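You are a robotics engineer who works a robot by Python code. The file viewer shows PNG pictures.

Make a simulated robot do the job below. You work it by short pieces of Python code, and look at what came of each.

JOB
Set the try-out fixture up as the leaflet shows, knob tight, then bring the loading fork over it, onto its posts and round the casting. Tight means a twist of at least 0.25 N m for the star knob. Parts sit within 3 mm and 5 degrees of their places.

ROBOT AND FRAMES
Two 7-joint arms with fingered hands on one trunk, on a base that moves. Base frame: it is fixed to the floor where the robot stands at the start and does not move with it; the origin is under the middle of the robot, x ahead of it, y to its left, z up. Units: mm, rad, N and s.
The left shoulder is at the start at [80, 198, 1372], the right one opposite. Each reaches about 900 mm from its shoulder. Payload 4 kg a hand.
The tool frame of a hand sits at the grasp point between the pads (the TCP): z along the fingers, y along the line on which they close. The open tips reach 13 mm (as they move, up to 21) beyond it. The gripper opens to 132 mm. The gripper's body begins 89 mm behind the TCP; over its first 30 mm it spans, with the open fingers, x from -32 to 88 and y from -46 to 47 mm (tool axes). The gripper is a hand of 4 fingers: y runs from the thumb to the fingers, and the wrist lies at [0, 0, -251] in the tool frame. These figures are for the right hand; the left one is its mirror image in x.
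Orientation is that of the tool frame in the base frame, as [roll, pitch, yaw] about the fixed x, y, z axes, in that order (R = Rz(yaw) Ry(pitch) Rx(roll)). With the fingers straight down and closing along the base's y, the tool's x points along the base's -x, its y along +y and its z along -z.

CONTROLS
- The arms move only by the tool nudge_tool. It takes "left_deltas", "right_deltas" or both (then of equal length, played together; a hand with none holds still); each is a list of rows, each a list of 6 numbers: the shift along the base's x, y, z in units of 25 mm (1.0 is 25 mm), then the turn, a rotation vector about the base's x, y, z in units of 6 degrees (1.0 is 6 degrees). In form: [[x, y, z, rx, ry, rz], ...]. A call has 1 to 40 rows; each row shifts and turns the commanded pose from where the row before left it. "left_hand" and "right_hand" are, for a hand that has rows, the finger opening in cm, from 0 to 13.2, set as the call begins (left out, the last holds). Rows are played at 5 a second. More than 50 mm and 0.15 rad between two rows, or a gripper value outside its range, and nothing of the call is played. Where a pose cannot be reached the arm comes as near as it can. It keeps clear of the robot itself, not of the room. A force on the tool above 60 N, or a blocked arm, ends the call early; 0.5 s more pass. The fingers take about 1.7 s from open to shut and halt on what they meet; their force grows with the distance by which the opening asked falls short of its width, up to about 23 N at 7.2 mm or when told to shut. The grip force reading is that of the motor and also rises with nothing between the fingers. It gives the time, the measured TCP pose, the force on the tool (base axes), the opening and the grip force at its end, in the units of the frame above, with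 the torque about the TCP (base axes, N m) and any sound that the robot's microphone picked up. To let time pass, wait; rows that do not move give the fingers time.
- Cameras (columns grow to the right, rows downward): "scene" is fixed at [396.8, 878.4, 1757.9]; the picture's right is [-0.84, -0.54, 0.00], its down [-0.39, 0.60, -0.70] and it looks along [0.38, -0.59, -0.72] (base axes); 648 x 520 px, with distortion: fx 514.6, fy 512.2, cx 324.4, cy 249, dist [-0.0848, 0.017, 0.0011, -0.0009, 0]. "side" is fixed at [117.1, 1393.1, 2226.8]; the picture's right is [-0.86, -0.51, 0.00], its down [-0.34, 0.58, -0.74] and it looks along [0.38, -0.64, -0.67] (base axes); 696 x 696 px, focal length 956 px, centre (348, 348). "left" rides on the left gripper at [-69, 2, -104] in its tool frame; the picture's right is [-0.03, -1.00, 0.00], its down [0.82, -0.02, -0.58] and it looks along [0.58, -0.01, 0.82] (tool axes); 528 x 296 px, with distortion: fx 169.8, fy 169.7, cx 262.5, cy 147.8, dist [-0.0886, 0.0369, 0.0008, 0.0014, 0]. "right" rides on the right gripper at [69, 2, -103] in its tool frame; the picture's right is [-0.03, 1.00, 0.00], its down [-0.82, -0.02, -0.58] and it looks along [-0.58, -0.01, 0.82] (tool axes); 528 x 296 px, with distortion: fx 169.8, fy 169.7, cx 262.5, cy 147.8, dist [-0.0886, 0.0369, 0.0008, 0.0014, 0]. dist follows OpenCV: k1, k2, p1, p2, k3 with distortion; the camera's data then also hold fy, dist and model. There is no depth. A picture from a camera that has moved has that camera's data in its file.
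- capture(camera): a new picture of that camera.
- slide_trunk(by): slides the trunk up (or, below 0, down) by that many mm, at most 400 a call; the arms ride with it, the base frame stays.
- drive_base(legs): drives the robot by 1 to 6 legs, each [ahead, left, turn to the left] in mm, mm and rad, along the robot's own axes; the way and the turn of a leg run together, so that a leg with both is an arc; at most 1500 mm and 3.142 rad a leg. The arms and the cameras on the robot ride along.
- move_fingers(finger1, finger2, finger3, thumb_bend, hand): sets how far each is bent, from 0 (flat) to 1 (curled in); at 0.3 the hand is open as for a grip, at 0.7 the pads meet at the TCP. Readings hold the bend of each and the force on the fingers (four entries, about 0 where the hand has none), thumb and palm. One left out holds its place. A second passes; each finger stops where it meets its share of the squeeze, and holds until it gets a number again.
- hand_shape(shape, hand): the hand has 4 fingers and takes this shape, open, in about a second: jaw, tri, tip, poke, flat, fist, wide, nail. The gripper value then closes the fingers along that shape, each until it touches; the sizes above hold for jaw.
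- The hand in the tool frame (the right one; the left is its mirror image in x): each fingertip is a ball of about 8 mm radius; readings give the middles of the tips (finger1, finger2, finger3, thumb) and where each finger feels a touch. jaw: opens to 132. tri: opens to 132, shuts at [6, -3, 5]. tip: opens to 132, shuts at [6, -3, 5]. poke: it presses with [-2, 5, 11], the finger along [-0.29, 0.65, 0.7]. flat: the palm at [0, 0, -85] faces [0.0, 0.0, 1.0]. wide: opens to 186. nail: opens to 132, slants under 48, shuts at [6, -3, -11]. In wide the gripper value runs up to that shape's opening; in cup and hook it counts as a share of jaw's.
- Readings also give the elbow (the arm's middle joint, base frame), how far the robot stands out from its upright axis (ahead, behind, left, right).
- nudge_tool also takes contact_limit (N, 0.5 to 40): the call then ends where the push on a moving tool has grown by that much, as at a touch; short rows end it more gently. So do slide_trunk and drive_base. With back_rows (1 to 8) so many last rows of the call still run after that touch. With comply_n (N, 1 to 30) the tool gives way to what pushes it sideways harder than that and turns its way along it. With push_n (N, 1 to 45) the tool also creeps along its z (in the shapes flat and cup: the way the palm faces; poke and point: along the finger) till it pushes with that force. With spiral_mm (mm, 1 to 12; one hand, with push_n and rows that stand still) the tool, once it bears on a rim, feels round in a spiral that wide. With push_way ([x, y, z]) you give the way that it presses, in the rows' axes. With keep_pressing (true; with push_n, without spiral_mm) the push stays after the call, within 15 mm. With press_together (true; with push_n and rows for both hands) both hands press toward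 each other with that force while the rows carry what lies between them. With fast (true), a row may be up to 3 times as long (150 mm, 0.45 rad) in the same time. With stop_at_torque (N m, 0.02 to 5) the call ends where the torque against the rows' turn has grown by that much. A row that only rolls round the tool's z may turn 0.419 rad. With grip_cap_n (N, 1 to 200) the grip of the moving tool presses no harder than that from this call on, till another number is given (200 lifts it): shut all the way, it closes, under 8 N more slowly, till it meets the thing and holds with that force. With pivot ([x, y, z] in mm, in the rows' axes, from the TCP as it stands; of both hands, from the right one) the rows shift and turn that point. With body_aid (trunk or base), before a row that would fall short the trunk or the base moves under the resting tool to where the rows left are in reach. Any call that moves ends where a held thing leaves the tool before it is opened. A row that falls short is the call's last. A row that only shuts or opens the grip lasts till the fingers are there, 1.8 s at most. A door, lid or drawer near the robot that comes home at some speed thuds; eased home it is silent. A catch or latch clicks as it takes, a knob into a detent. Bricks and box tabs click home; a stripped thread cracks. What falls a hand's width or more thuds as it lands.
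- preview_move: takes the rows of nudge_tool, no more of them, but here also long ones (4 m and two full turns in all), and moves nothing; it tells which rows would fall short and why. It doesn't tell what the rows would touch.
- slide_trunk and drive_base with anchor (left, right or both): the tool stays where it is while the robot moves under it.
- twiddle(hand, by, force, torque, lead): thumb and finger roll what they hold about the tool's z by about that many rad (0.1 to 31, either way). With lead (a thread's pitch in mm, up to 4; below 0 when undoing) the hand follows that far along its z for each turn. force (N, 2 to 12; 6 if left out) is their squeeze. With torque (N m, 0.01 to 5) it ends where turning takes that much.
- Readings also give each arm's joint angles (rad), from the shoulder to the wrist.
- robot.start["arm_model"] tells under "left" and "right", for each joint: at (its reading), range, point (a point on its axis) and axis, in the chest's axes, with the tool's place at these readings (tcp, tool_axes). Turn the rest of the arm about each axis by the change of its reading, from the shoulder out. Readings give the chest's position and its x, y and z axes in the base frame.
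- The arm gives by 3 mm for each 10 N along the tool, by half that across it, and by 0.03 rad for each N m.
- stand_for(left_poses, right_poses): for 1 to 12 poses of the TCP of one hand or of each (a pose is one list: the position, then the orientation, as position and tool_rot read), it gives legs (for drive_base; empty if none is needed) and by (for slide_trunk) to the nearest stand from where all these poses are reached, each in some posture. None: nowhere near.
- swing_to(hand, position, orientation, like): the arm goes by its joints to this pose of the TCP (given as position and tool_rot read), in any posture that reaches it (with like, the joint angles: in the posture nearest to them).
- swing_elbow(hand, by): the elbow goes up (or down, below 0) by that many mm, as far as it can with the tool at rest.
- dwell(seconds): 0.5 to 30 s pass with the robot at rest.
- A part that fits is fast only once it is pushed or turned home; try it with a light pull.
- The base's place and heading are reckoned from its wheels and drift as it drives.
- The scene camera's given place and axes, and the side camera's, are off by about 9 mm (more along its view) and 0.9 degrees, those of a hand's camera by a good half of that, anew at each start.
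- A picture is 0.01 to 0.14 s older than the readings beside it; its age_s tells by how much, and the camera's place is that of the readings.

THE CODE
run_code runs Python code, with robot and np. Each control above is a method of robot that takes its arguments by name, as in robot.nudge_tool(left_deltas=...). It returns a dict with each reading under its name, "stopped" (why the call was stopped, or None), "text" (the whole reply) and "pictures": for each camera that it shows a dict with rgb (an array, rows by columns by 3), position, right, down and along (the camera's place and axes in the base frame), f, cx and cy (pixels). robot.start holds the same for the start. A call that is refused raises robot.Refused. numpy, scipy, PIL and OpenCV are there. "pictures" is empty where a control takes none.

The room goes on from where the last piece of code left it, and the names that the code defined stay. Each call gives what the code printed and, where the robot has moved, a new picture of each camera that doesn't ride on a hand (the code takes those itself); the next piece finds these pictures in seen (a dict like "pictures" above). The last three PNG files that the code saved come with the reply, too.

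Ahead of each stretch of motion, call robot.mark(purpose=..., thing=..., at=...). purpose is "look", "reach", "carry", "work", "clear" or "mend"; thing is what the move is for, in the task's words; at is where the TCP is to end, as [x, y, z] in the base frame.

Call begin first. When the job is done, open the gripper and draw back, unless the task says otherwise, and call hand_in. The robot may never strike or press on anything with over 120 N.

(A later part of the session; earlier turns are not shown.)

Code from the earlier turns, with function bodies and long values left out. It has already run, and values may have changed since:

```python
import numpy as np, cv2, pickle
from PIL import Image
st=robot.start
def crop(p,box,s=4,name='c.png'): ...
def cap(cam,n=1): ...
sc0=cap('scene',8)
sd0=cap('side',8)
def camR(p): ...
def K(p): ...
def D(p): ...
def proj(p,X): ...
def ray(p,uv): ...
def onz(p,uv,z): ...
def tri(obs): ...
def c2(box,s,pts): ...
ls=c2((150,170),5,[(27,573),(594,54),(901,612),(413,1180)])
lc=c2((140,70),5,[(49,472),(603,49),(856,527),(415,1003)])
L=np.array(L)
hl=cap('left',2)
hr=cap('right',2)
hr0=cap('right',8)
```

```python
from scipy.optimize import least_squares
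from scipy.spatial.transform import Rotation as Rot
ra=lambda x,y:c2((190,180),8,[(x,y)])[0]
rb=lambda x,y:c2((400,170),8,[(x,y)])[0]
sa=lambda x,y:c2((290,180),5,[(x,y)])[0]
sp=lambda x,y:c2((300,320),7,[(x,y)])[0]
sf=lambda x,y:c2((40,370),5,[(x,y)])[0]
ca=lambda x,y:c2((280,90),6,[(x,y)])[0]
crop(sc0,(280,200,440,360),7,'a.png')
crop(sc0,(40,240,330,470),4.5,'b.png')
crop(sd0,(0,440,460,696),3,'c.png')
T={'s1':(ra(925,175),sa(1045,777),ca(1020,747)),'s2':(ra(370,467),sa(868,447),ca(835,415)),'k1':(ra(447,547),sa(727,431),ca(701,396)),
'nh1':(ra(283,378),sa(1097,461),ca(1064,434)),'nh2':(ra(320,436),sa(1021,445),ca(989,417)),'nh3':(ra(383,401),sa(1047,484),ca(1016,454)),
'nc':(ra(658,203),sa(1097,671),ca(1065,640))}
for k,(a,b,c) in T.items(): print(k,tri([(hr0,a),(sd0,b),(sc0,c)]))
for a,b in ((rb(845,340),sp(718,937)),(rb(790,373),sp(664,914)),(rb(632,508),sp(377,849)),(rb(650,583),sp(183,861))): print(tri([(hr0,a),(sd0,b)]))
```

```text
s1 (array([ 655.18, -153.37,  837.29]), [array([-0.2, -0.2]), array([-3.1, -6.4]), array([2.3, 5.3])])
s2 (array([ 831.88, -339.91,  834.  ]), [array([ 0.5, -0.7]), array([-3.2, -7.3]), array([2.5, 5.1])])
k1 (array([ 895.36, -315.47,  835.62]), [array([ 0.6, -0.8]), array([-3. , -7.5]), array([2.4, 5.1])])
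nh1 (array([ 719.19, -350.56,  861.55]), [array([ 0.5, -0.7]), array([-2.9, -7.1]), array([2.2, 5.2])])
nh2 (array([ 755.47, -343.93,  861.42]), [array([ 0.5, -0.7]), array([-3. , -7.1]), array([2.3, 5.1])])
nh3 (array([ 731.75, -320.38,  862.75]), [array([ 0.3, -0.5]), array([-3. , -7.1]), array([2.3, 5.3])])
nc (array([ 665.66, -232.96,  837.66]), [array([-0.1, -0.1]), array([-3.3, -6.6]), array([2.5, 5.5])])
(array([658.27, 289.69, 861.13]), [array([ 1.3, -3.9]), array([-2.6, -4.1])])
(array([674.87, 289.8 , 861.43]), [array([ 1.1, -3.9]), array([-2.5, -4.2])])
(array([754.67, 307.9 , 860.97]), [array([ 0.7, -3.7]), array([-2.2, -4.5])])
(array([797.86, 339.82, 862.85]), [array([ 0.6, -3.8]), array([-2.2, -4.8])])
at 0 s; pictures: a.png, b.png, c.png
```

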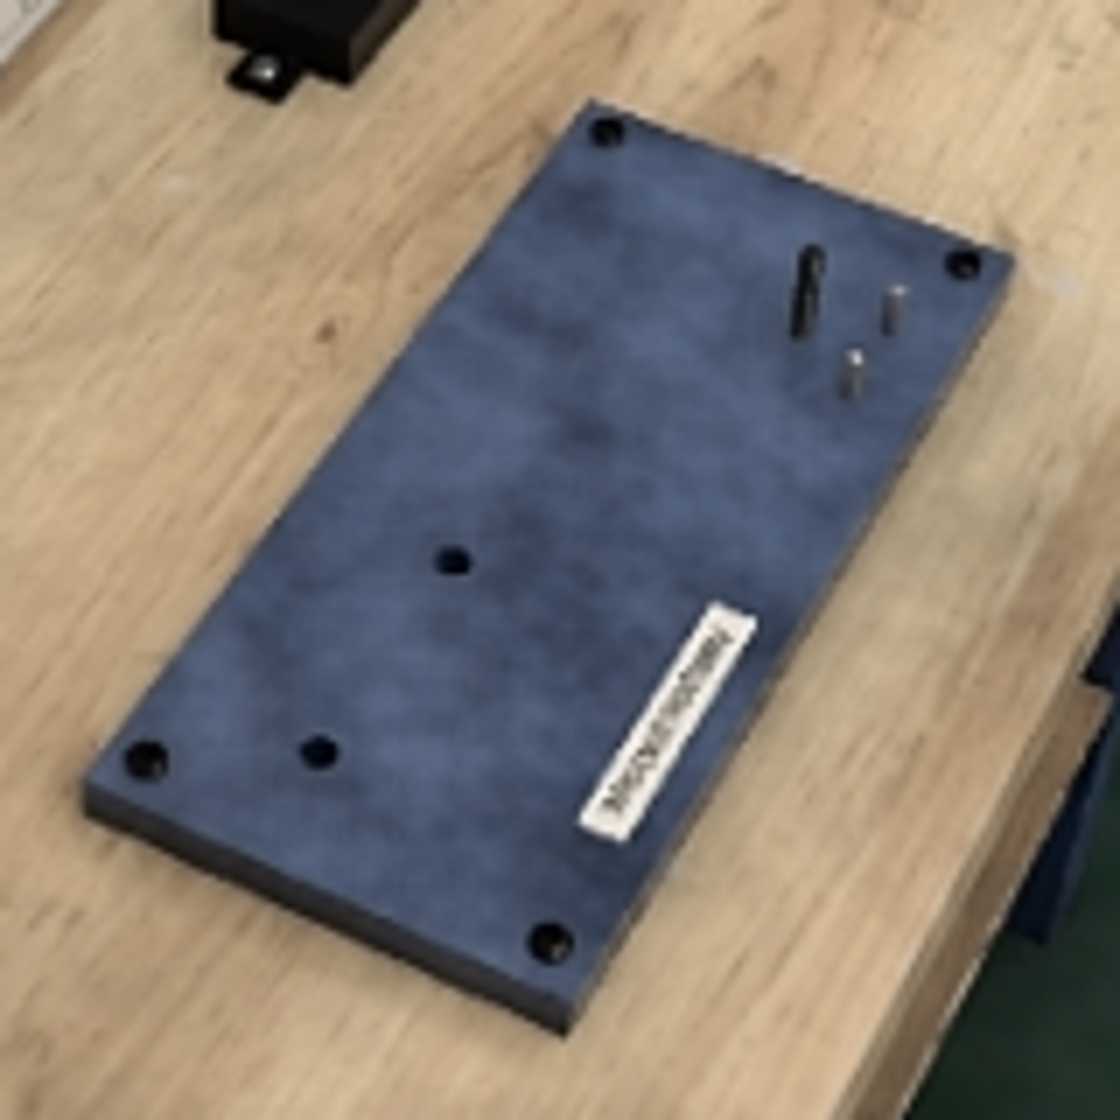

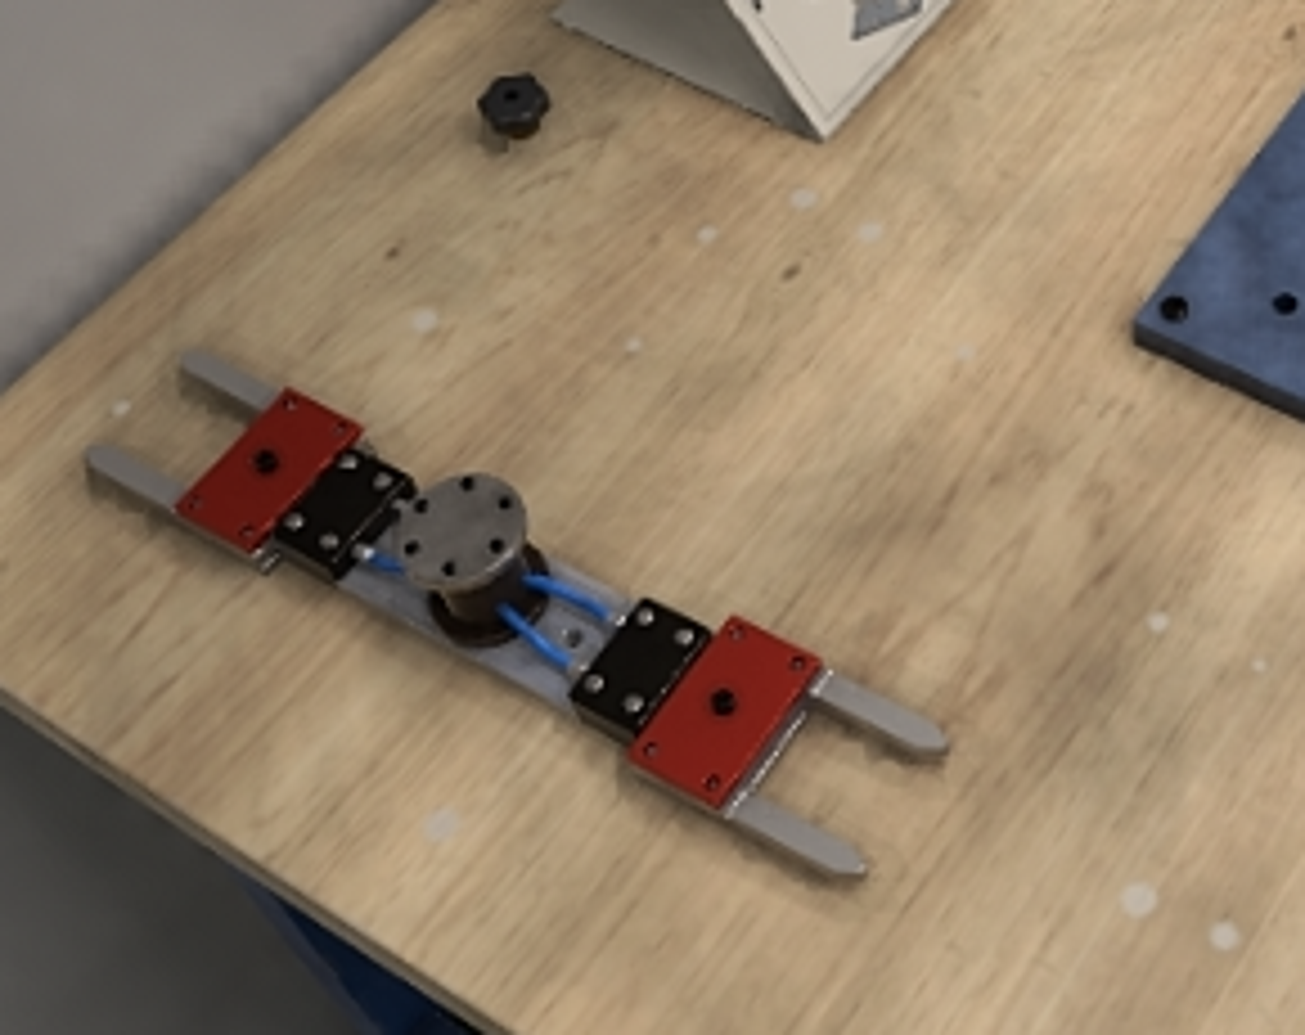

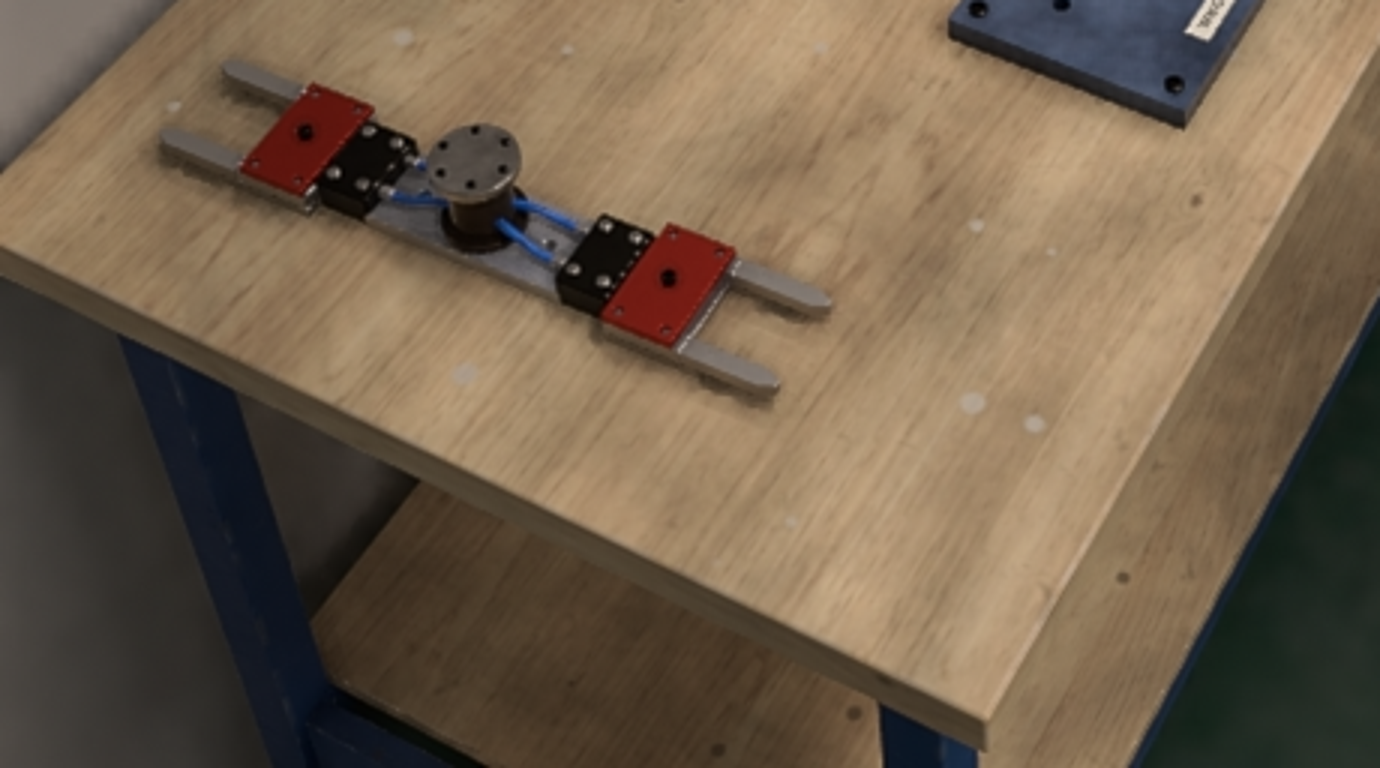

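```python
cp=lambda x,y:c2((280,200),7,[(x,y)])[0]
cf=lambda x,y:c2((40,240),4.5,[(x,y)])[0]
sg=lambda x,y:c2((0,440),3,[(x,y)])[0]
# name: (plane, hr, side, scene)
OB={'s1':('t',)+T['s1'],'s2':('t',)+T['s2'],'k1':('t',)+T['k1'],'nc':('t',)+T['nc'],
'nh1':('n',)+T['nh1'],'nh2':('n',)+T['nh2'],'nh3':('n',)+T['nh3'],
'lab1':('p',rb(845,340),sp(718,937),cp(622,843)),'lab2':('p',rb(790,373),sp(664,914),cp(579,823)),
'lab3':('p',None,sp(820,679),cp(716,602)),'lab4':('p',None,sp(871,699),cp(758,620)),
'hB':('p',rb(632,508),sp(377,849),cp(319,752)),'hA':('p',None,sp(520,643),cp(453,561)),
'b1':('b',rb(650,583),sp(183,861),cp(146,761)),'b2':('b',None,sp(640,1036),cp(550,942)),'b3':('b',None,sp(691,162),cp(607,132)),'b4':('b',None,sp(1111,301),cp(963,265)),
'pc1':('p',None,sp(112,884),cp(84,781)),'pc2':('p',None,sp(666,1098),cp(569,1005)),'pc3':('p',None,sp(671,124),cp(592,98)),'pc4':('p',None,sp(1173,293),cp(1017,259)),
's3':('t',None,sf(944,254),cf(804,199)),'s4':('t',None,sf(823,299),cf(707,235)),'s5':('t',None,sf(1032,292),cf(870,233)),'s6':('t',None,sf(471,412),cf(425,321)),
's7':('t',None,sf(745,433),cf(633,346)),'s8':('t',None,sf(90,527),cf(121,409)),'s9':('t',None,sf(573,972),cf(442,825)),'s10':('t',None,sg(973,403),cf(1138,900)),'s11':('t',None,sg(1035,423),cf(1224,936)),
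's12':('t',None,sg(976,226),cf(1158,622)),'k2':('t',None,sp(366,402),cp(327,332)),'s13':('t',None,sa(313,282),ca(310,246)),'s14':('t',None,sp(177,235),cp(177,182)),
'L0':(None,None,ls[0],lc[0]),'L1':('L',None,ls[1],lc[1]),'L2':('t',None,ls[2],lc[2]),'L3':('t',None,ls[3],lc[3]),
'kn':(None,None,sf(557,133),cf(512,96)),'ftop1':('f',None,sf(592,567),cf(467,483)),'ftop2':('f',None,sf(584,657),cf(448,568)),'ftop3':('f',None,sf(642,586),cf(504,503)),'ftop4':('f',None,sf(534,638),cf(411,547)),
'fr1':('r',None,sf(309,570),cf(266,461)),'fr2':('r',None,sf(914,814),cf(723,702)),
'post1':('o',None,sa(293,492),ca(274,440)),'post2':('o',None,sa(356,420),ca(341,368)),'ctop':(None,None,sa(176,140),ca(181,104))}
OB['L0']=('L',)+OB['L0'][1:]
def adj(p,v):
    q=dict(p); R=camR(p)@Rot.from_rotvec(v[3:]).as_matrix().T
    q['position']=p['position']+v[:3]; q['right'],q['down'],q['along']=R; return q
names=list(OB); planes=sorted({v[0] for v in OB.values() if v[0]})
z0={'t':836,'n':861,'p':852,'b':853,'L':1100,'f':910,'r':860,'o':960}
X0=np.array([onz(sc0,OB[n][3],z0.get(OB[n][0],860))[0] for n in names])
def res(x):
    cs=[adj(c,x[6*i:6*i+6]) for i,c in enumerate((hr0,sd0,sc0))]
    zz=dict(zip(planes,x[18:18+len(planes)])); X=x[18+len(planes):].reshape(-1,3); r=[]
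    for j in range(3):
        idx=[i for i,n in enumerate(names) if OB[n][1+j] is not None]
        r+=list(((proj(cs[j],X[idx])-np.array([OB[names[i]][1+j] for i in idx]))/0.3).ravel())
    for i,n in enumerate(names):
        if OB[n][0]: r.append((X[i,2]-zz[OB[n][0]])/0.3)
    for j,(a,b) in enumerate(((3,0.005),(6,0.009),(6,0.009))):
        r+=list(x[6*j:6*j+3]/a)+list(x[6*j+3:6*j+6]/b)
    return np.array(r)
x0=np.r_[np.zeros(18),[z0[k] for k in planes],X0.ravel()]
sol=least_squares(res,x0,x_scale='jac'); x=sol.x
print(np.sqrt(np.mean(sol.fun**2)))
for j in range(3): print(x[6*j:6*j+3],np.degrees(x[6*j+3:6*j+6]))
print(dict(zip(planes,x[18:18+len(planes)].round(1))))
P0=dict(zip(names,x[18+len(planes):].reshape(-1,3)))
for n in names: print(n,P0[n])
hrA,sdA,scA=[adj(c,x[6*i:6*i+6]) for i,c in enumerate((hr0,sd0,sc0))]
def ortho(p,z,x0,x1,y0,y1,s,name=None,grid=50,img=None):
    # up = +x, left = +y
    xs=x1-(np.arange(int((x1-x0)*s))+0.5)/s; ys=y1-(np.arange(int((y1-y0)*s))+0.5)/s
    XX,YY=np.meshgrid(xs,ys,indexing='ij'); W=np.stack([XX,YY,np.full_like(XX,z)],-1).reshape(-1,3)
    Y=(W-p['position'])@camR(p).T; a=Y[:,0]/Y[:,2]; b=Y[:,1]/Y[:,2]; d=D(p); r2=a*a+b*b
    k=1+d[0]*r2+d[1]*r2*r2; u=p['f']*(a*k+2*d[2]*a*b+d[3]*(r2+2*a*a))+p['cx']; v=p.get('fy',p['f'])*(b*k+d[2]*(r2+2*b*b)+2*d[3]*a*b)+p['cy']
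    u[Y[:,2]<=1]=-99
    im=cv2.remap(p['rgb'] if img is None else img,u.reshape(XX.shape).astype(np.float32),v.reshape(XX.shape).astype(np.float32),cv2.INTER_CUBIC)
    if grid:
        im=im.copy()
        for gx in np.arange(np.ceil(x0/grid)*grid,x1,grid):
            r=int((x1-gx)*s); cv2.putText(im,str(int(gx)),(2,r-2),0,0.45,(255,0,0),1)
            for gy in np.arange(np.ceil(y0/grid)*grid,y1,grid):
                cv2.drawMarker(im,(int((y1-gy)*s),r),(0,200,0),cv2.MARKER_CROSS,7,1)
        for gy in np.arange(np.ceil(y0/grid)*grid,y1,grid): cv2.putText(im,str(int(gy)),(int((y1-gy)*s)-10,12),0,0.45,(255,0,0),1)
    if name: Image.fromarray(im).save(name)
    return im
zt=x[18+planes.index('t')]
ortho(sdA,zt,500,1350,-550,850,1.1,'a.png',100);
```

```text
0.3992871377526414
[-0.38 -0.29 -0.07] [-0.27 -0.04  0.39]
[ 1.23 -0.39 -2.43] [-0.38 -0.45 -0.29]
[0.27 1.57 2.72] [ 0.31  0.43 -0.72]
{'L': np.float64(1108.3), 'b': np.float64(868.8), 'f': np.float64(915.6), 'n': np.float64(870.9), 'o': np.float64(985.3), 'p': np.float64(866.9), 'r': np.float64(871.2), 't': np.float64(844.3)}
s1 [ 646.29 -154.36  844.15]
s2 [ 818.71 -336.2   844.14]
k1 [ 882.75 -313.34  844.27]
nc [ 656.08 -232.86  844.45]
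nh1 [ 707.2  -346.69  870.93]
nh2 [ 743.16 -340.26  870.87]
nh3 [ 720.32 -317.87  871.01]
lab1 [657.1  280.98 866.84]
lab2 [673.02 281.23 866.95]
lab3 [677.66 180.55 866.92]
lab4 [662.11 180.17 866.91]
hB [753.31 300.31 866.97]
hA [758.16 210.71 866.92]
b1 [796.24 332.59 868.85]
b2 [657.39 325.07 868.84]
b3 [813.62   4.9  868.85]
b4 [674.49  -2.16 868.85]
pc1 [809.33 348.09 866.92]
pc2 [641.99 339.74 866.92]
pc3 [828.29  -9.96 866.92]
pc4 [660.45 -16.89 866.92]
s3 [1008.58  360.17  844.26]
s4 [1035.33  404.95  844.26]
s5 [965.69 359.64 844.25]
s6 [1117.26  522.37  844.26]
s7 [1018.63  477.57  844.27]
s8 [1204.09  641.09  844.28]
s9 [916.07 707.73 844.26]
s10 [651.25 576.71 844.27]
s11 [613.51 570.66 844.28]
s12 [716.35 466.34 844.25]
k2 [858.82 125.53 844.26]
s13 [1118.47 -321.93  844.26]
s14 [946.91  89.64 844.26]
L0 [1171.65  333.61 1108.25]
L1 [1193.65  -84.51 1108.28]
L2 [1048.85  -97.45  844.26]
L3 [1026.88  322.    844.26]
kn [1168.83  401.79  868.42]
ftop1 [980.37 602.96 915.59]
ftop2 [956.57 637.23 915.63]
ftop3 [959.43 601.26 915.62]
ftop4 [977.32 638.92 915.6 ]
fr1 [1098.71  630.35  871.23]
fr2 [840.11 608.14 871.2 ]
post1 [944.82  -6.63 985.27]
post2 [947.44 -65.11 985.27]
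ctop [1166.06 -271.91  940.81]
at 0 s; pictures: a.png
```

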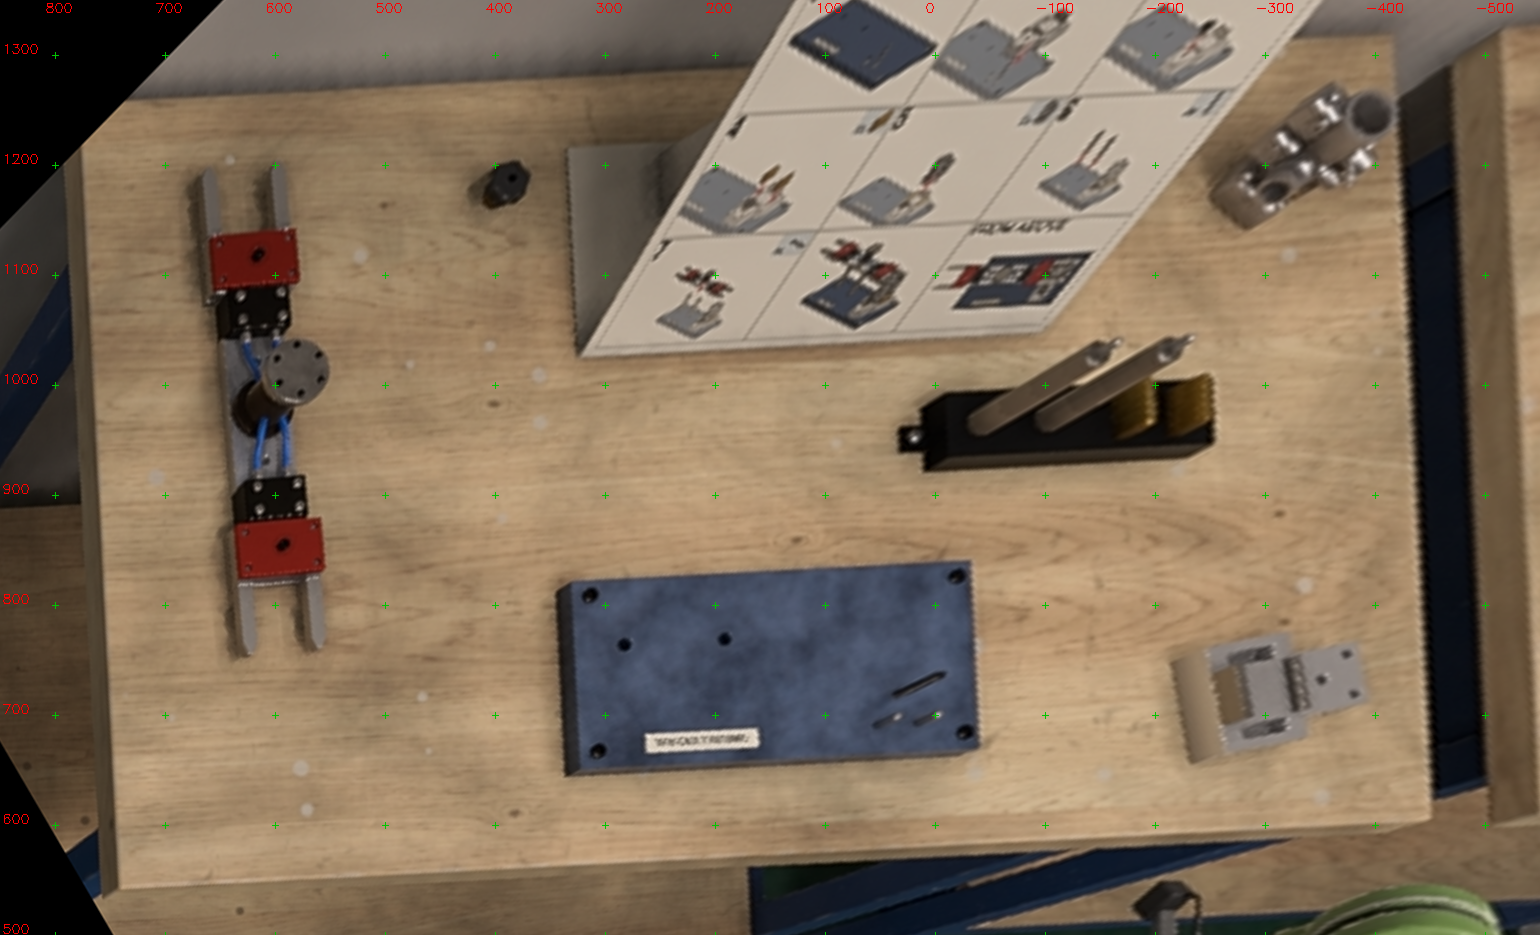

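```python
hl0=cap('left',6)
crop(sd0,(480,50,620,170),8,'a.png')
crop(sc0,(330,220,648,520),3.5,'b.png')
im=np.vstack([cv2.resize(hl0['rgb'],None,fx=2.5,fy=2.5,interpolation=cv2.INTER_CUBIC),cv2.resize(hr0['rgb'],None,fx=2.5,fy=2.5,interpolation=cv2.INTER_CUBIC)])
Image.fromarray(im).save('c.png')
```

```text
at 0 s; pictures: a.png, b.png, c.png
```

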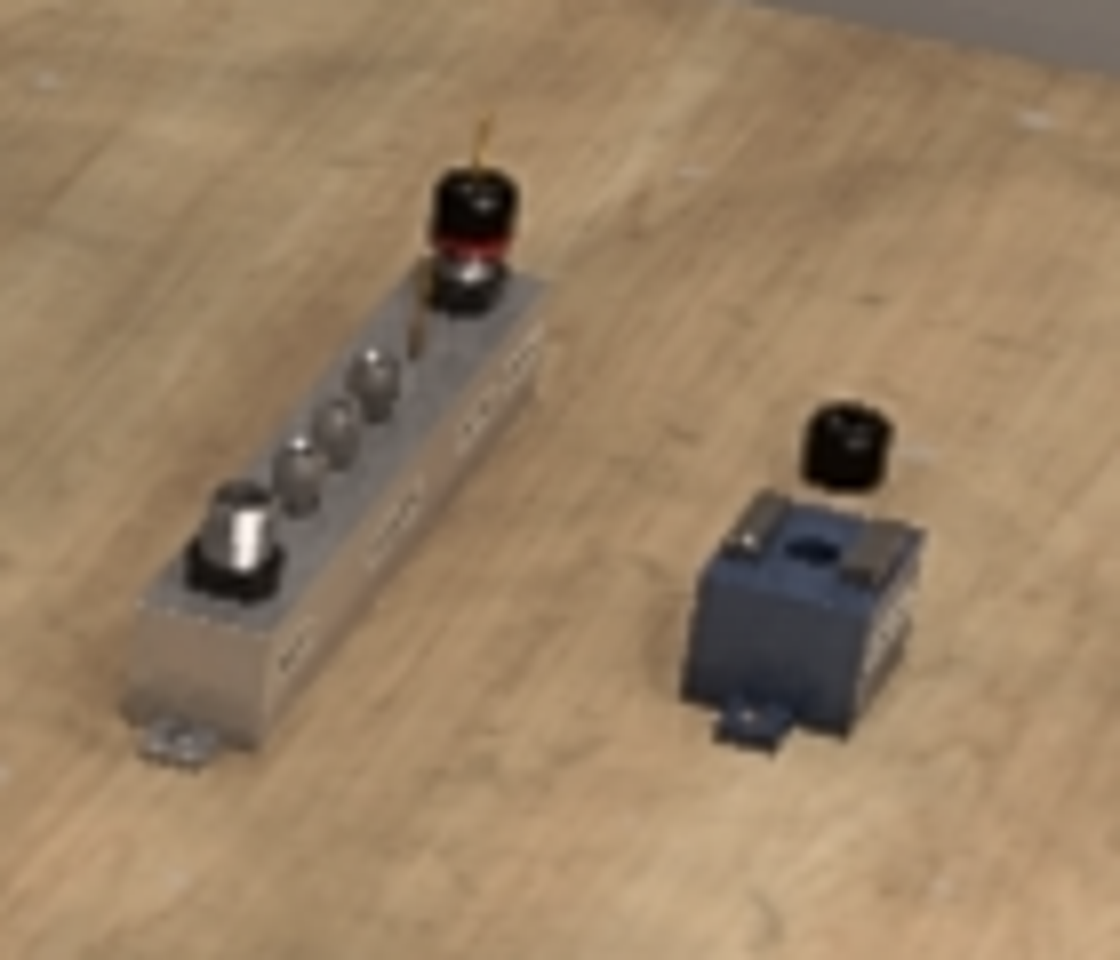

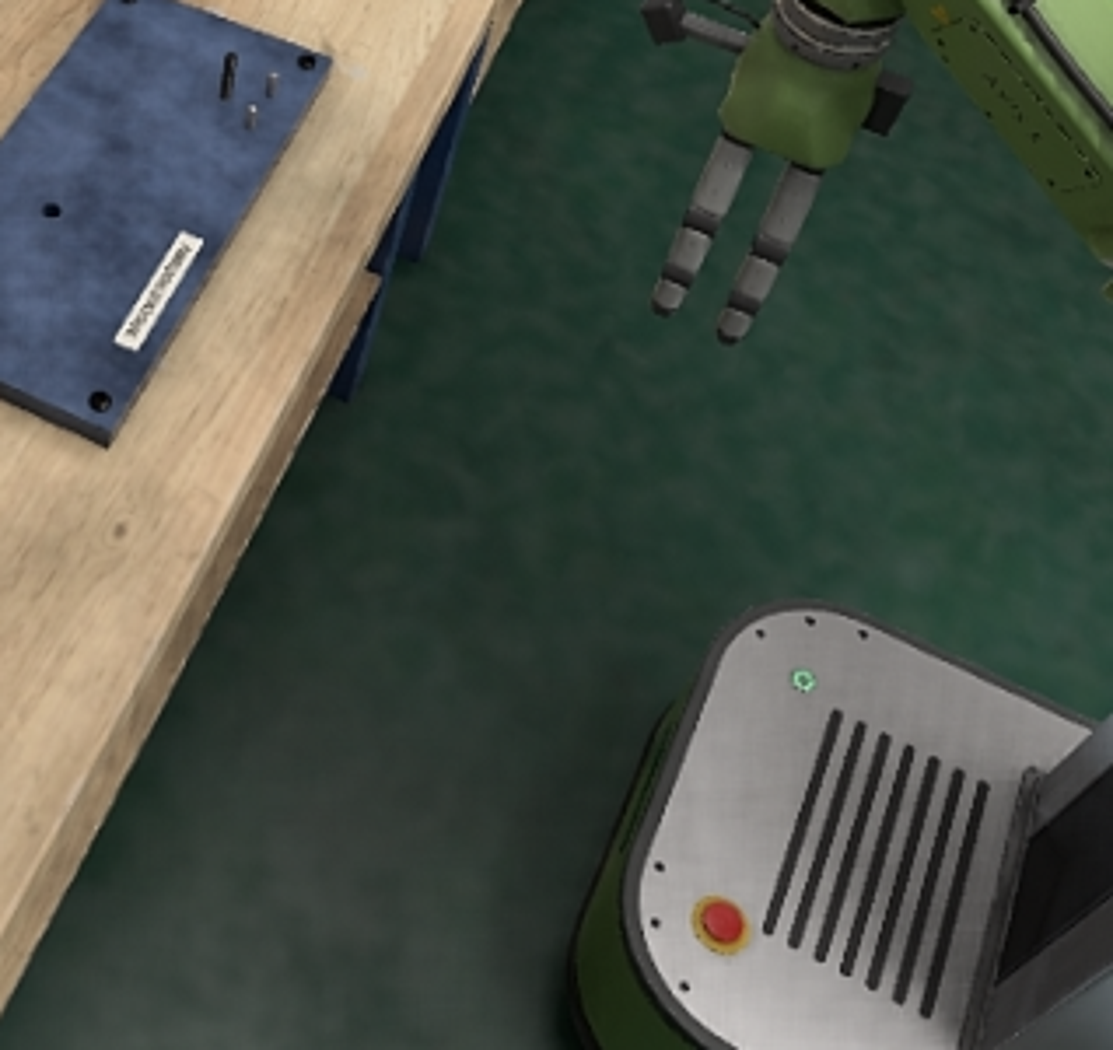

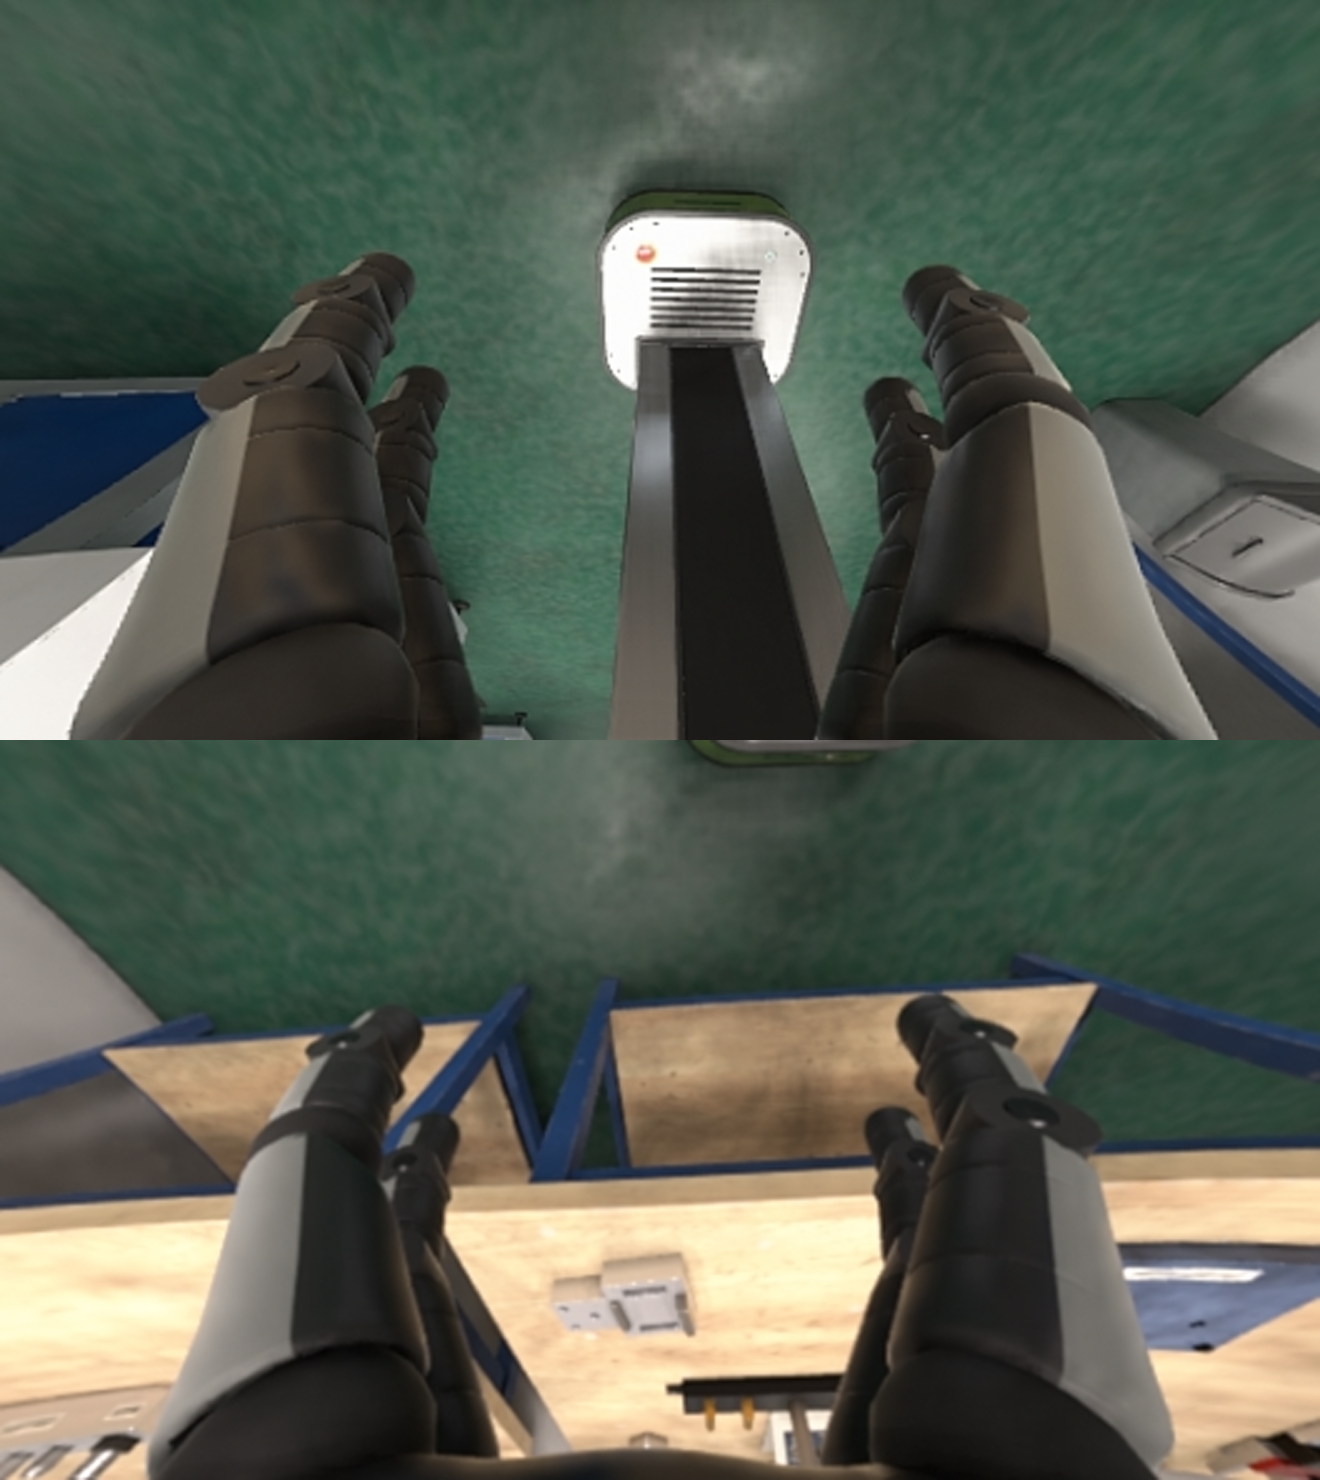

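```python
cb=lambda x,y:c2((330,220),3.5,[(x,y)])[0]
l25=lambda x,y:c2((0,0),2.5,[(x,y)])[0]
r25=lambda x,y:c2((0,0),2.5,[(x,y-740)])[0]
print('green',tri([(scA,cb(803,680)),(hl0,l25(770,257))]))
Xg=tri([(scA,cb(803,680)),(hl0,l25(770,257))])[0]
zb=Xg[2]
print('base top', onz(hl0,[l25(705,211),l25(598,262),l25(813,262),l25(603,340),l25(800,340)],zb))
print(onz(scA,[cb(670,770),cb(960,657),cb(625,900),cb(715,650),cb(800,600)],zb))
print('base bottom',onz(hl0,[l25(700,190)],60),onz(hl0,[l25(700,190)],150))
print('legs',onz(hrA,[r25(617,980),r25(600,980),r25(1015,957),r25(1028,953)],0))
for z in (150,200,250,300): print('shelf',z,onz(hrA,[r25(612,1010),r25(1093,985)],z),onz(sdA,[(503,453)],z))
print('table corners',onz(sdA,[sg(985,720),(564,272),sa(80,87),sg(0,247)],zt))
def R2e(R): return Rot.from_matrix(R).as_euler('xyz')
def e2R(e): return Rot.from_euler('xyz',e).as_matrix()
def Rdown(yaw): # yaw (deg) 0: tool x=-X, y=+Y
    return Rot.from_euler('z',yaw,degrees=True).as_matrix()@np.diag([-1.,1,-1])
for nm,h,pos,yaw in (('knob','left',[1169,402,870],180),('cast','right',[1166,-272,930],0),('fork','left',[968,620,900],180),('nest','right',[700,-290,870],0)):
    r=robot.stand_for(**{h+'_poses':[list(pos)+list(R2e(Rdown(yaw)))]}); print(nm,r)
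```

```text
green (array([ 137.39, -144.32,  229.61]), [array([ 0.5, -0.1]), array([-0.1, -0.3])])
base top [[ 226.25    0.28  229.61]
 [ 114.39  217.37  229.61]
 [ 128.64 -239.33  229.61]
 [ -78.86  215.26  229.61]
 [ -65.43 -252.92  229.61]]
[[ 219.12    4.8   229.61]
 [  14.57 -243.52  229.61]
 [ 215.7   136.45  229.61]
 [ 219.13 -130.51  229.61]
 [ 163.44 -224.05  229.61]]
base bottom [[230.59  -3.54  60.  ]] [[249.41   5.44 150.  ]]
legs [[ 670.03 -362.54    0.  ]
 [ 668.92 -407.      0.  ]
 [ 614.54  671.26    0.  ]
 [ 604.59  700.56    0.  ]]
shelf 150 [[ 692.75 -363.24  150.  ]
 [ 639.6   757.71  150.  ]] [[ 688.39 -454.42  150.  ]]
shelf 200 [[ 672.79 -357.02  200.  ]
 [ 622.46  704.35  200.  ]] [[ 674.65 -409.9   200.  ]]
shelf 250 [[ 652.82 -350.81  250.  ]
 [ 605.32  650.99  250.  ]] [[ 660.9  -365.37  250.  ]]
shelf 300 [[ 632.86 -344.59  300.  ]
 [ 588.18  597.62  300.  ]] [[ 647.16 -320.85  300.  ]]
table corners [[ 542.72  741.35  844.26]
 [ 605.02 -445.88  844.26]
 [1315.65 -414.29  844.26]
 [1216.47  777.06  844.26]]
knob {'stopped': None, 'text': 'legs: None\nby: None', 'legs': None, 'by': None, 'pictures': {}}
cast {'stopped': None, 'text': 'legs: None\nby: None', 'legs': None, 'by': None, 'pictures': {}}
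fork {'stopped': None, 'text': 'legs: [[300.0, 375.0, 0.0], [0.0, 0.0, -0.524]]\nby: -200.0', 'legs': [[300.0, 375.0, 0.0], [0.0, 0.0, -0.524]], 'by': -200.0, 'pictures': {}}
nest {'stopped': None, 'text': 'legs: [[150.0, 0.0, 0.0]]\nby: -100.0', 'legs': [[150.0, 0.0, 0.0]], 'by': -100.0, 'pictures': {}}
at 0 s; pictures: scene, side
```

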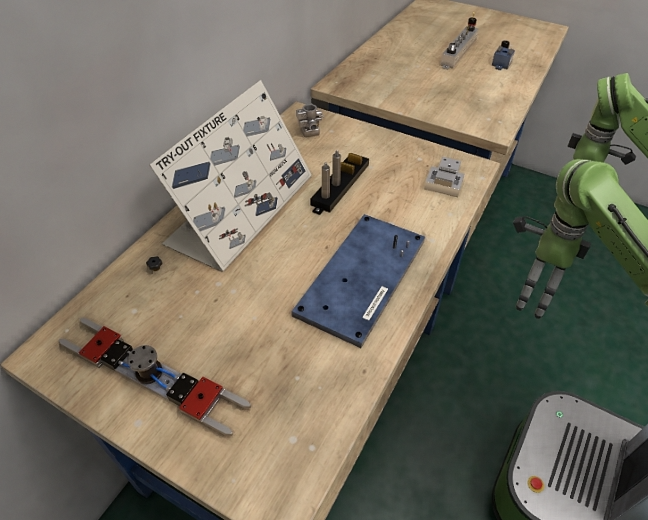

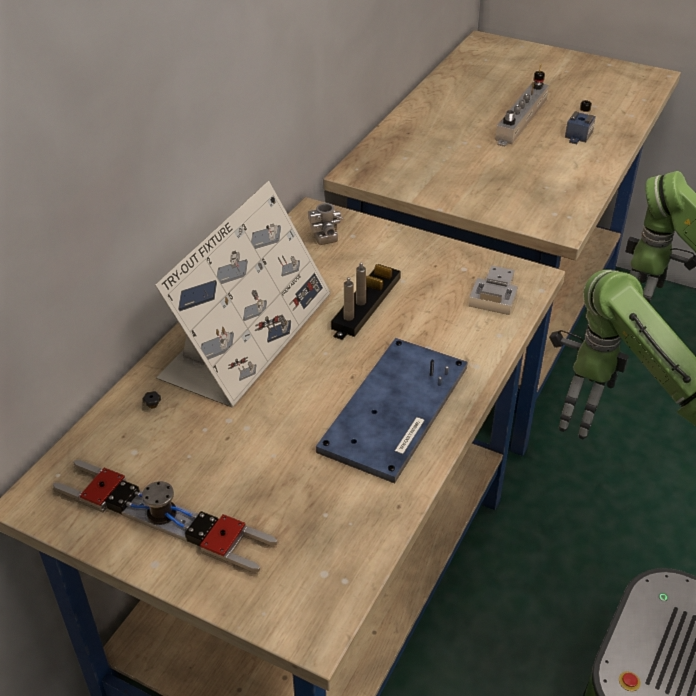

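```python
AM=st['arm_model']
def fk(h,q,all=False):
    m=AM[h]; R=np.eye(3); t=np.zeros(3); pts=[]
    for i in range(7):
        p=np.array(m['point'][i]); a=np.array(m['axis'][i]); a=a/np.linalg.norm(a)
        pts.append(R@p+t)
        Ri=Rot.from_rotvec(a*(q[i]-m['at'][i])).as_matrix()
        t=t+R@(p-Ri@p); R=R@Ri
    P=R@np.array(m['tcp'])+t; Rt=R@np.array(m['tool_axes']).T
    return (P,Rt,np.array(pts)) if all else (P,Rt)
def Rz(d): return Rot.from_euler('z',d,degrees=True).as_matrix()
def ik(h,P,R,base,trunk,q0=None,w=0.02):
    # base=(x,y,deg), trunk = chest z
    c=np.array([base[0],base[1],trunk]); B=Rz(base[2]); Pl=B.T@(np.array(P)-c); Rl=B.T@R
    rg=np.array(AM[h]['range']); q0=np.array(AM[h]['at']) if q0 is None else np.array(q0)
    q0=np.clip(q0,rg[:,0]+0.03,rg[:,1]-0.03)
    def f(q):
        p,r=fk(h,q); return np.r_[p-Pl,200*Rot.from_matrix(r@Rl.T).as_rotvec(),w*10*(q-q0)]
    s=least_squares(f,q0,bounds=(rg[:,0]+0.02,rg[:,1]-0.02),max_nfev=80)
    p,r,pts=fk(h,s.x,True)
    return s.x,np.linalg.norm(s.fun[:6]),pts@B.T+c
print(fk('left',AM['left']['at']))
for base in ((365,400,-87),(345,400,-75),(325,380,-60),(365,330,-87)):
  for tz in (1120,1170,1220,1270):
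    for yaw in (180,):
        q,e,pts=ik('left',[1169,402,866],Rdown(yaw),base,tz,q0=[1.4,0,0.7,0.7,1.9,2.5,0.7])
        print(base,tz,yaw,q,round(e,1),pts[3])
```

```text
(array([ 373.6,   99.7, -384.3]), array([[-1., -0.,  0.],
       [-0.,  1., -0.],
       [-0., -0., -1.]]))
(365, 400, -87) 1120 180 [1.63 0.96 0.52 0.46 2.15 2.5  0.47] 0.0 [ 872.69  367.38 1043.58]
(365, 400, -87) 1170 180 [1.63 0.9  0.45 0.51 2.26 2.36 0.57] 0.0 [ 868.22  366.86 1065.01]
(365, 400, -87) 1220 180 [1.63 0.88 0.37 0.52 2.36 2.2  0.68] 0.0 [ 864.66  366.46 1093.74]
(365, 400, -87) 1270 180 [1.63 0.9  0.26 0.49 2.47 2.02 0.78] 0.0 [ 864.03  366.4  1130.29]
(345, 400, -75) 1120 180 [1.35 1.02 0.44 0.46 2.18 2.47 0.57] 0.0 [ 869.8   388.84 1048.47]
(345, 400, -75) 1170 180 [1.35 0.96 0.38 0.49 2.28 2.33 0.67] 0.0 [ 865.45  388.65 1071.28]
(345, 400, -75) 1220 180 [1.35 0.94 0.3  0.5  2.39 2.16 0.77] 0.0 [ 862.4   388.53 1101.39]
(345, 400, -75) 1270 180 [1.35 0.97 0.18 0.46 2.49 1.97 0.88] 0.0 [ 862.84  388.57 1140.15]
(325, 380, -60) 1120 180 [1.03 1.22 0.2  0.41 2.29 2.32 0.73] 0.0 [ 864.88  406.17 1073.41]
(325, 380, -60) 1170 180 [1.03 1.18 0.15 0.42 2.38 2.17 0.83] 0.0 [ 862.22  406.22 1099.9 ]
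(325, 380, -60) 1220 180 [1.03 1.2  0.03 0.39 2.49 1.99 0.93] 0.0 [ 862.37  406.23 1137.33]
(325, 380, -60) 1270 180 [ 1.03  1.33 -0.21  0.33  2.61  1.73  1.05] 3.0 [ 865.66  406.22 1190.11]
(365, 330, -87) 1120 180 [1.75 1.06 0.4  0.43 2.21 2.42 0.42] 0.0 [ 875.76  333.67 1055.81]
(365, 330, -87) 1170 180 [1.75 1.   0.35 0.46 2.31 2.28 0.51] 0.0 [ 872.04  332.81 1078.94]
(365, 330, -87) 1220 180 [1.75 0.99 0.26 0.46 2.41 2.12 0.61] 0.0 [ 869.79  332.3  1109.6 ]
(365, 330, -87) 1270 180 [1.75 1.04 0.12 0.42 2.52 1.93 0.72] 0.0 [ 871.42  332.69 1150.28]
at 0 s; pictures: none, as the robot has not moved
```

```python
print(onz(hl0,[l25(0,380),l25(195,378),l25(1100,402),l25(1200,410),l25(465,605),l25(520,740)],0))
last=dict(st)
def upd(r):
    global last
    last={**last,**{k:v for k,v in r.items() if k not in('pictures',)}}; return r
def pose(h): return np.array(last[h+'_position'],float),e2R(last[h+'_tool_rot'])
def show(r,hs=('left','right')):
    print('stopped:',r.get('stopped'),'| clock',r.get('clock'))
    for h in hs:
        print(h,'pos',np.array(r[h+'_position']),'rot',np.degrees(r[h+'_tool_rot']),'F',r[h+'_contact_force'],'T',r[h+'_ft_torque'],'w',r[h+'_grip_width'],'g',r[h+'_grasp_force'])
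        print('   q',r[h+'_joint angles'],'elbow',r[h+'_elbow'])
    print('base',r['robot x, y, heading'],'chest',r['chest position'])
    extra=[l for l in r['text'].split('\n') if not any(l.startswith(k) for k in('left_','right_','clock','trunk travel','robot x','stands out','chest'))]
    if extra: print('TEXT:',' | '.join(extra))
def Rtool(yaw,pitch=0,about=None):
    # fingers down with given yaw, then leaned by pitch (deg) toward heading 'about' (deg)
    R=Rdown(yaw)
    if pitch:
        a=np.radians(about if about is not None else 0); ax=np.array([np.sin(a),-np.cos(a),0])
        R=Rot.from_rotvec(ax*np.radians(pitch)).as_matrix()@R
    return R
def rows_from(Ps,Rs):
    out=[]
    for i in range(1,len(Ps)):
        out.append(list((Ps[i]-Ps[i-1])/25)+list(Rot.from_matrix(Rs[i]@Rs[i-1].T).as_rotvec()/np.radians(6)))
    return [[float(v) for v in r] for r in out]
def ease(n,e=0.25):
    t=(np.arange(n)+0.5)/n; v=np.minimum(1,np.minimum(t,1-t)/e+0.15); s=np.r_[0,np.cumsum(v)]; return s/s[-1]
def curve(pts,rad=60):
    # polyline with rounded corners, dense
    pts=[np.array(p,float) for p in pts]; out=[pts[0]]
    for i in range(1,len(pts)-1):
        a,b,c=pts[i-1],pts[i],pts[i+1]; la,lc_=np.linalg.norm(b-a),np.linalg.norm(c-b)
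        r1=min(rad,la*(0.5 if i>1 else 0.9)); r2=min(rad,lc_*(0.5 if i<len(pts)-2 else 0.9))
        p0=b+(a-b)/la*r1; p1=b+(c-b)/lc_*r2
        for t in np.linspace(0,1,15): out.append((1-t)**2*p0+2*t*(1-t)*b+t*t*p1)
    out.append(pts[-1]); return np.array(out)
def plan(h,pts,R1=None,spin=0,step=42,rstep=0.135,n=None,rspan=(0,1),start=None,rad=60):
    # spin: extra turns (deg) about vertical so that the long way round can be taken
    P0,R0=start if start is not None else pose(h); R1=R0 if R1 is None else R1
    C=curve([P0]+list(pts),rad); L=np.r_[0,np.cumsum(np.linalg.norm(np.diff(C,axis=0),axis=1))]+np.arange(len(C))*1e-9
    rv=Rot.from_matrix(Rz(spin).T@R1@R0.T).as_rotvec()
    rv2=Rot.from_matrix(R1@(Rz(spin)@R0).T).as_rotvec()
    for m in ([n] if n else range(1,200)):
        s=ease(m); Ps=np.array([np.interp(s*L[-1],L,C[:,k]) for k in range(3)]).T
        u=np.clip((s-rspan[0])/(rspan[1]-rspan[0]),0,1)
        Rs=[Rot.from_rotvec(rv2*t).as_matrix()@Rz(spin*t)@R0 for t in u]
        rows=rows_from(Ps,Rs); a=np.array(rows)
        if n or (np.linalg.norm(a[:,:3],axis=1).max()*25<=step and np.linalg.norm(a[:,3:],axis=1).max()*np.radians(6)<=rstep): return rows
def legto(x,y,deg):
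    bx,by,bh=last['robot x, y, heading']; th=np.radians(deg)-bh
    d=Rz(-np.degrees(bh))[:2,:2]@np.array([x-bx,y-by]); k=1 if abs(th)<1e-6 else (th/2)/np.sin(th/2)
    a=k*Rz(-np.degrees(th)/2)[:2,:2]@d; return [float(a[0]),float(a[1]),float(th)]
print(legto(335,370,-78))
```

```text
[[ -419.1   2195.73     0.  ]
 [ -399.1   1646.       0.  ]
 [ -417.7  -1466.73     0.  ]
 [ -441.58 -1815.45     0.  ]
 [-1944.28  1102.53     0.  ]
 [-4655.77  1273.5      0.  ]]
[32.40229736035829, 535.2137430775217, -1.365356816555577]
at 0 s; pictures: none, as the robot has not moved
```

```python
robot.mark(purpose='reach',thing='star knob',at=[1169,402,866])
r=upd(robot.drive_base(legs=[legto(335,370,-78)])); show(r)
```

```text
stopped: None | clock 4.0
left pos [492.1  13.6 986.8] rot [179.85  -0.06  98.72] F [-0.4, 0.0, 0.2] T [0.01, 0.02, 0.0] w 131.7 g 0.1
   q [-0.321, -0.737, 1.412, 1.342, 1.977, 2.717, -2.414] elbow [540.9, 299.8, 1137.9]
right pos [150.  -49.5 986. ] rot [179.85  -0.17  98.72] F [-1.0, 0.0, 0.5] T [-0.02, -0.01, 0.01] w 131.4 g 0.1
   q [0.164, -0.677, 1.309, 1.428, 1.847, 2.861, 0.112] elbow [156.8, 235.6, 1127.5]
base [336.7, 374.6, -1.422] chest [336.5, 368.7, 1372.1]
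TEXT: cut short: leg 1
at 4 s; pictures: scene, side
```

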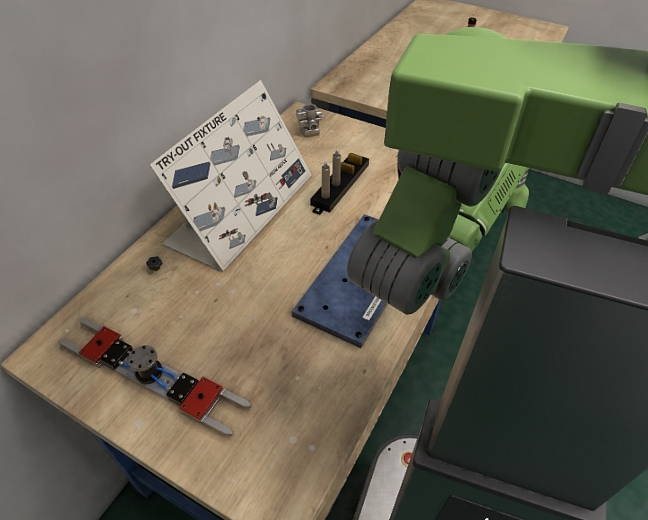

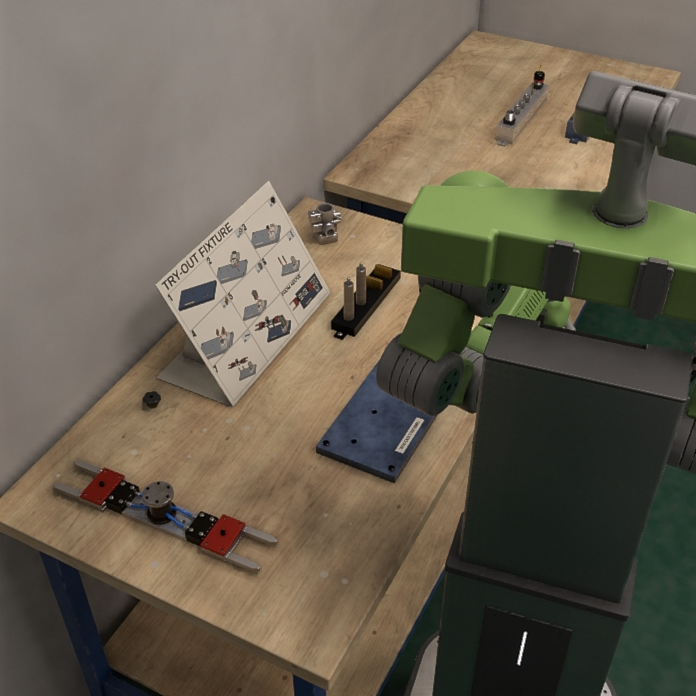

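```python
print(r['text']); print({k:v for k,v in r.items() if k not in('text','pictures') and not k.startswith(('left','right'))})
a=cap('left',3); b=cap('right',3)
Image.fromarray(np.vstack([cv2.resize(q['rgb'],None,fx=2.5,fy=2.5,interpolation=cv2.INTER_CUBIC) for q in (a,b)])).save('c.png')
hl1,hr1=a,b
```

```text
clock: 4.0
left_position: [492.1, 13.6, 986.8]
left_tool_rot: [3.139, -0.001, 1.723]
left_contact_force: [-0.4, 0.0, 0.2]
left_ft_torque: [0.01, 0.02, 0.0]
left_grip_width: 131.7
left_grasp_force: 0.1
left_shape: jaw
left_bend: [0.3, 0.3, 0.3, 0.3]
left_finger forces: [0.0, 0.1, 0.0, 0.2, 0.1, 0.0]
left_fingertips: [[-18.0, 74.0, 4.7], [19.0, 74.1, 5.3], [17.5, -73.6, 4.8], [-18.1, -74.1, 4.9]]
left_joint angles: [-0.321, -0.737, 1.412, 1.342, 1.977, 2.717, -2.414]
left_elbow: [540.9, 299.8, 1137.9]
right_position: [150.0, -49.5, 986.0]
right_tool_rot: [3.139, -0.003, 1.723]
right_contact_force: [-1.0, 0.0, 0.5]
right_ft_torque: [-0.02, -0.01, 0.01]
right_grip_width: 131.4
right_grasp_force: 0.1
right_shape: jaw
right_bend: [0.3, 0.3, 0.3, 0.3]
right_finger forces: [0.0, 0.0, 0.0, 0.1, 0.0, 0.0]
right_fingertips: [[18.3, 73.9, 4.9], [-18.8, 73.5, 5.2], [-18.0, -74.1, 6.1], [18.4, -74.6, 4.9]]
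right_joint angles: [0.164, -0.677, 1.309, 1.428, 1.847, 2.861, 0.112]
right_elbow: [156.8, 235.6, 1127.5]
trunk travel left (down, up): [-782.0, 58.0]
robot x, y, heading: [336.7, 374.6, -1.422]
stands out: [471.0, 275.0, 301.0, 332.0]
chest position: [336.5, 368.7, 1372.1]
chest axes: [[0.1506, -0.9886, -0.0009], [0.9886, 0.1506, 0.0015], [-0.0013, -0.0011, 1.0]]
cut short: leg 1
{'stopped': None, 'clock': 4.0, 'trunk travel left (down, up)': [-782.0, 58.0], 'robot x, y, heading': [336.7, 374.6, -1.422], 'stands out': [471.0, 275.0, 301.0, 332.0], 'chest position': [336.5, 368.7, 1372.1], 'chest axes': [[0.1506, -0.9886, -0.0009], [0.9886, 0.1506, 0.0015], [-0.0013, -0.0011, 1.0]], 'cut short': 'leg 1'}
at 4 s; pictures: c.png
```

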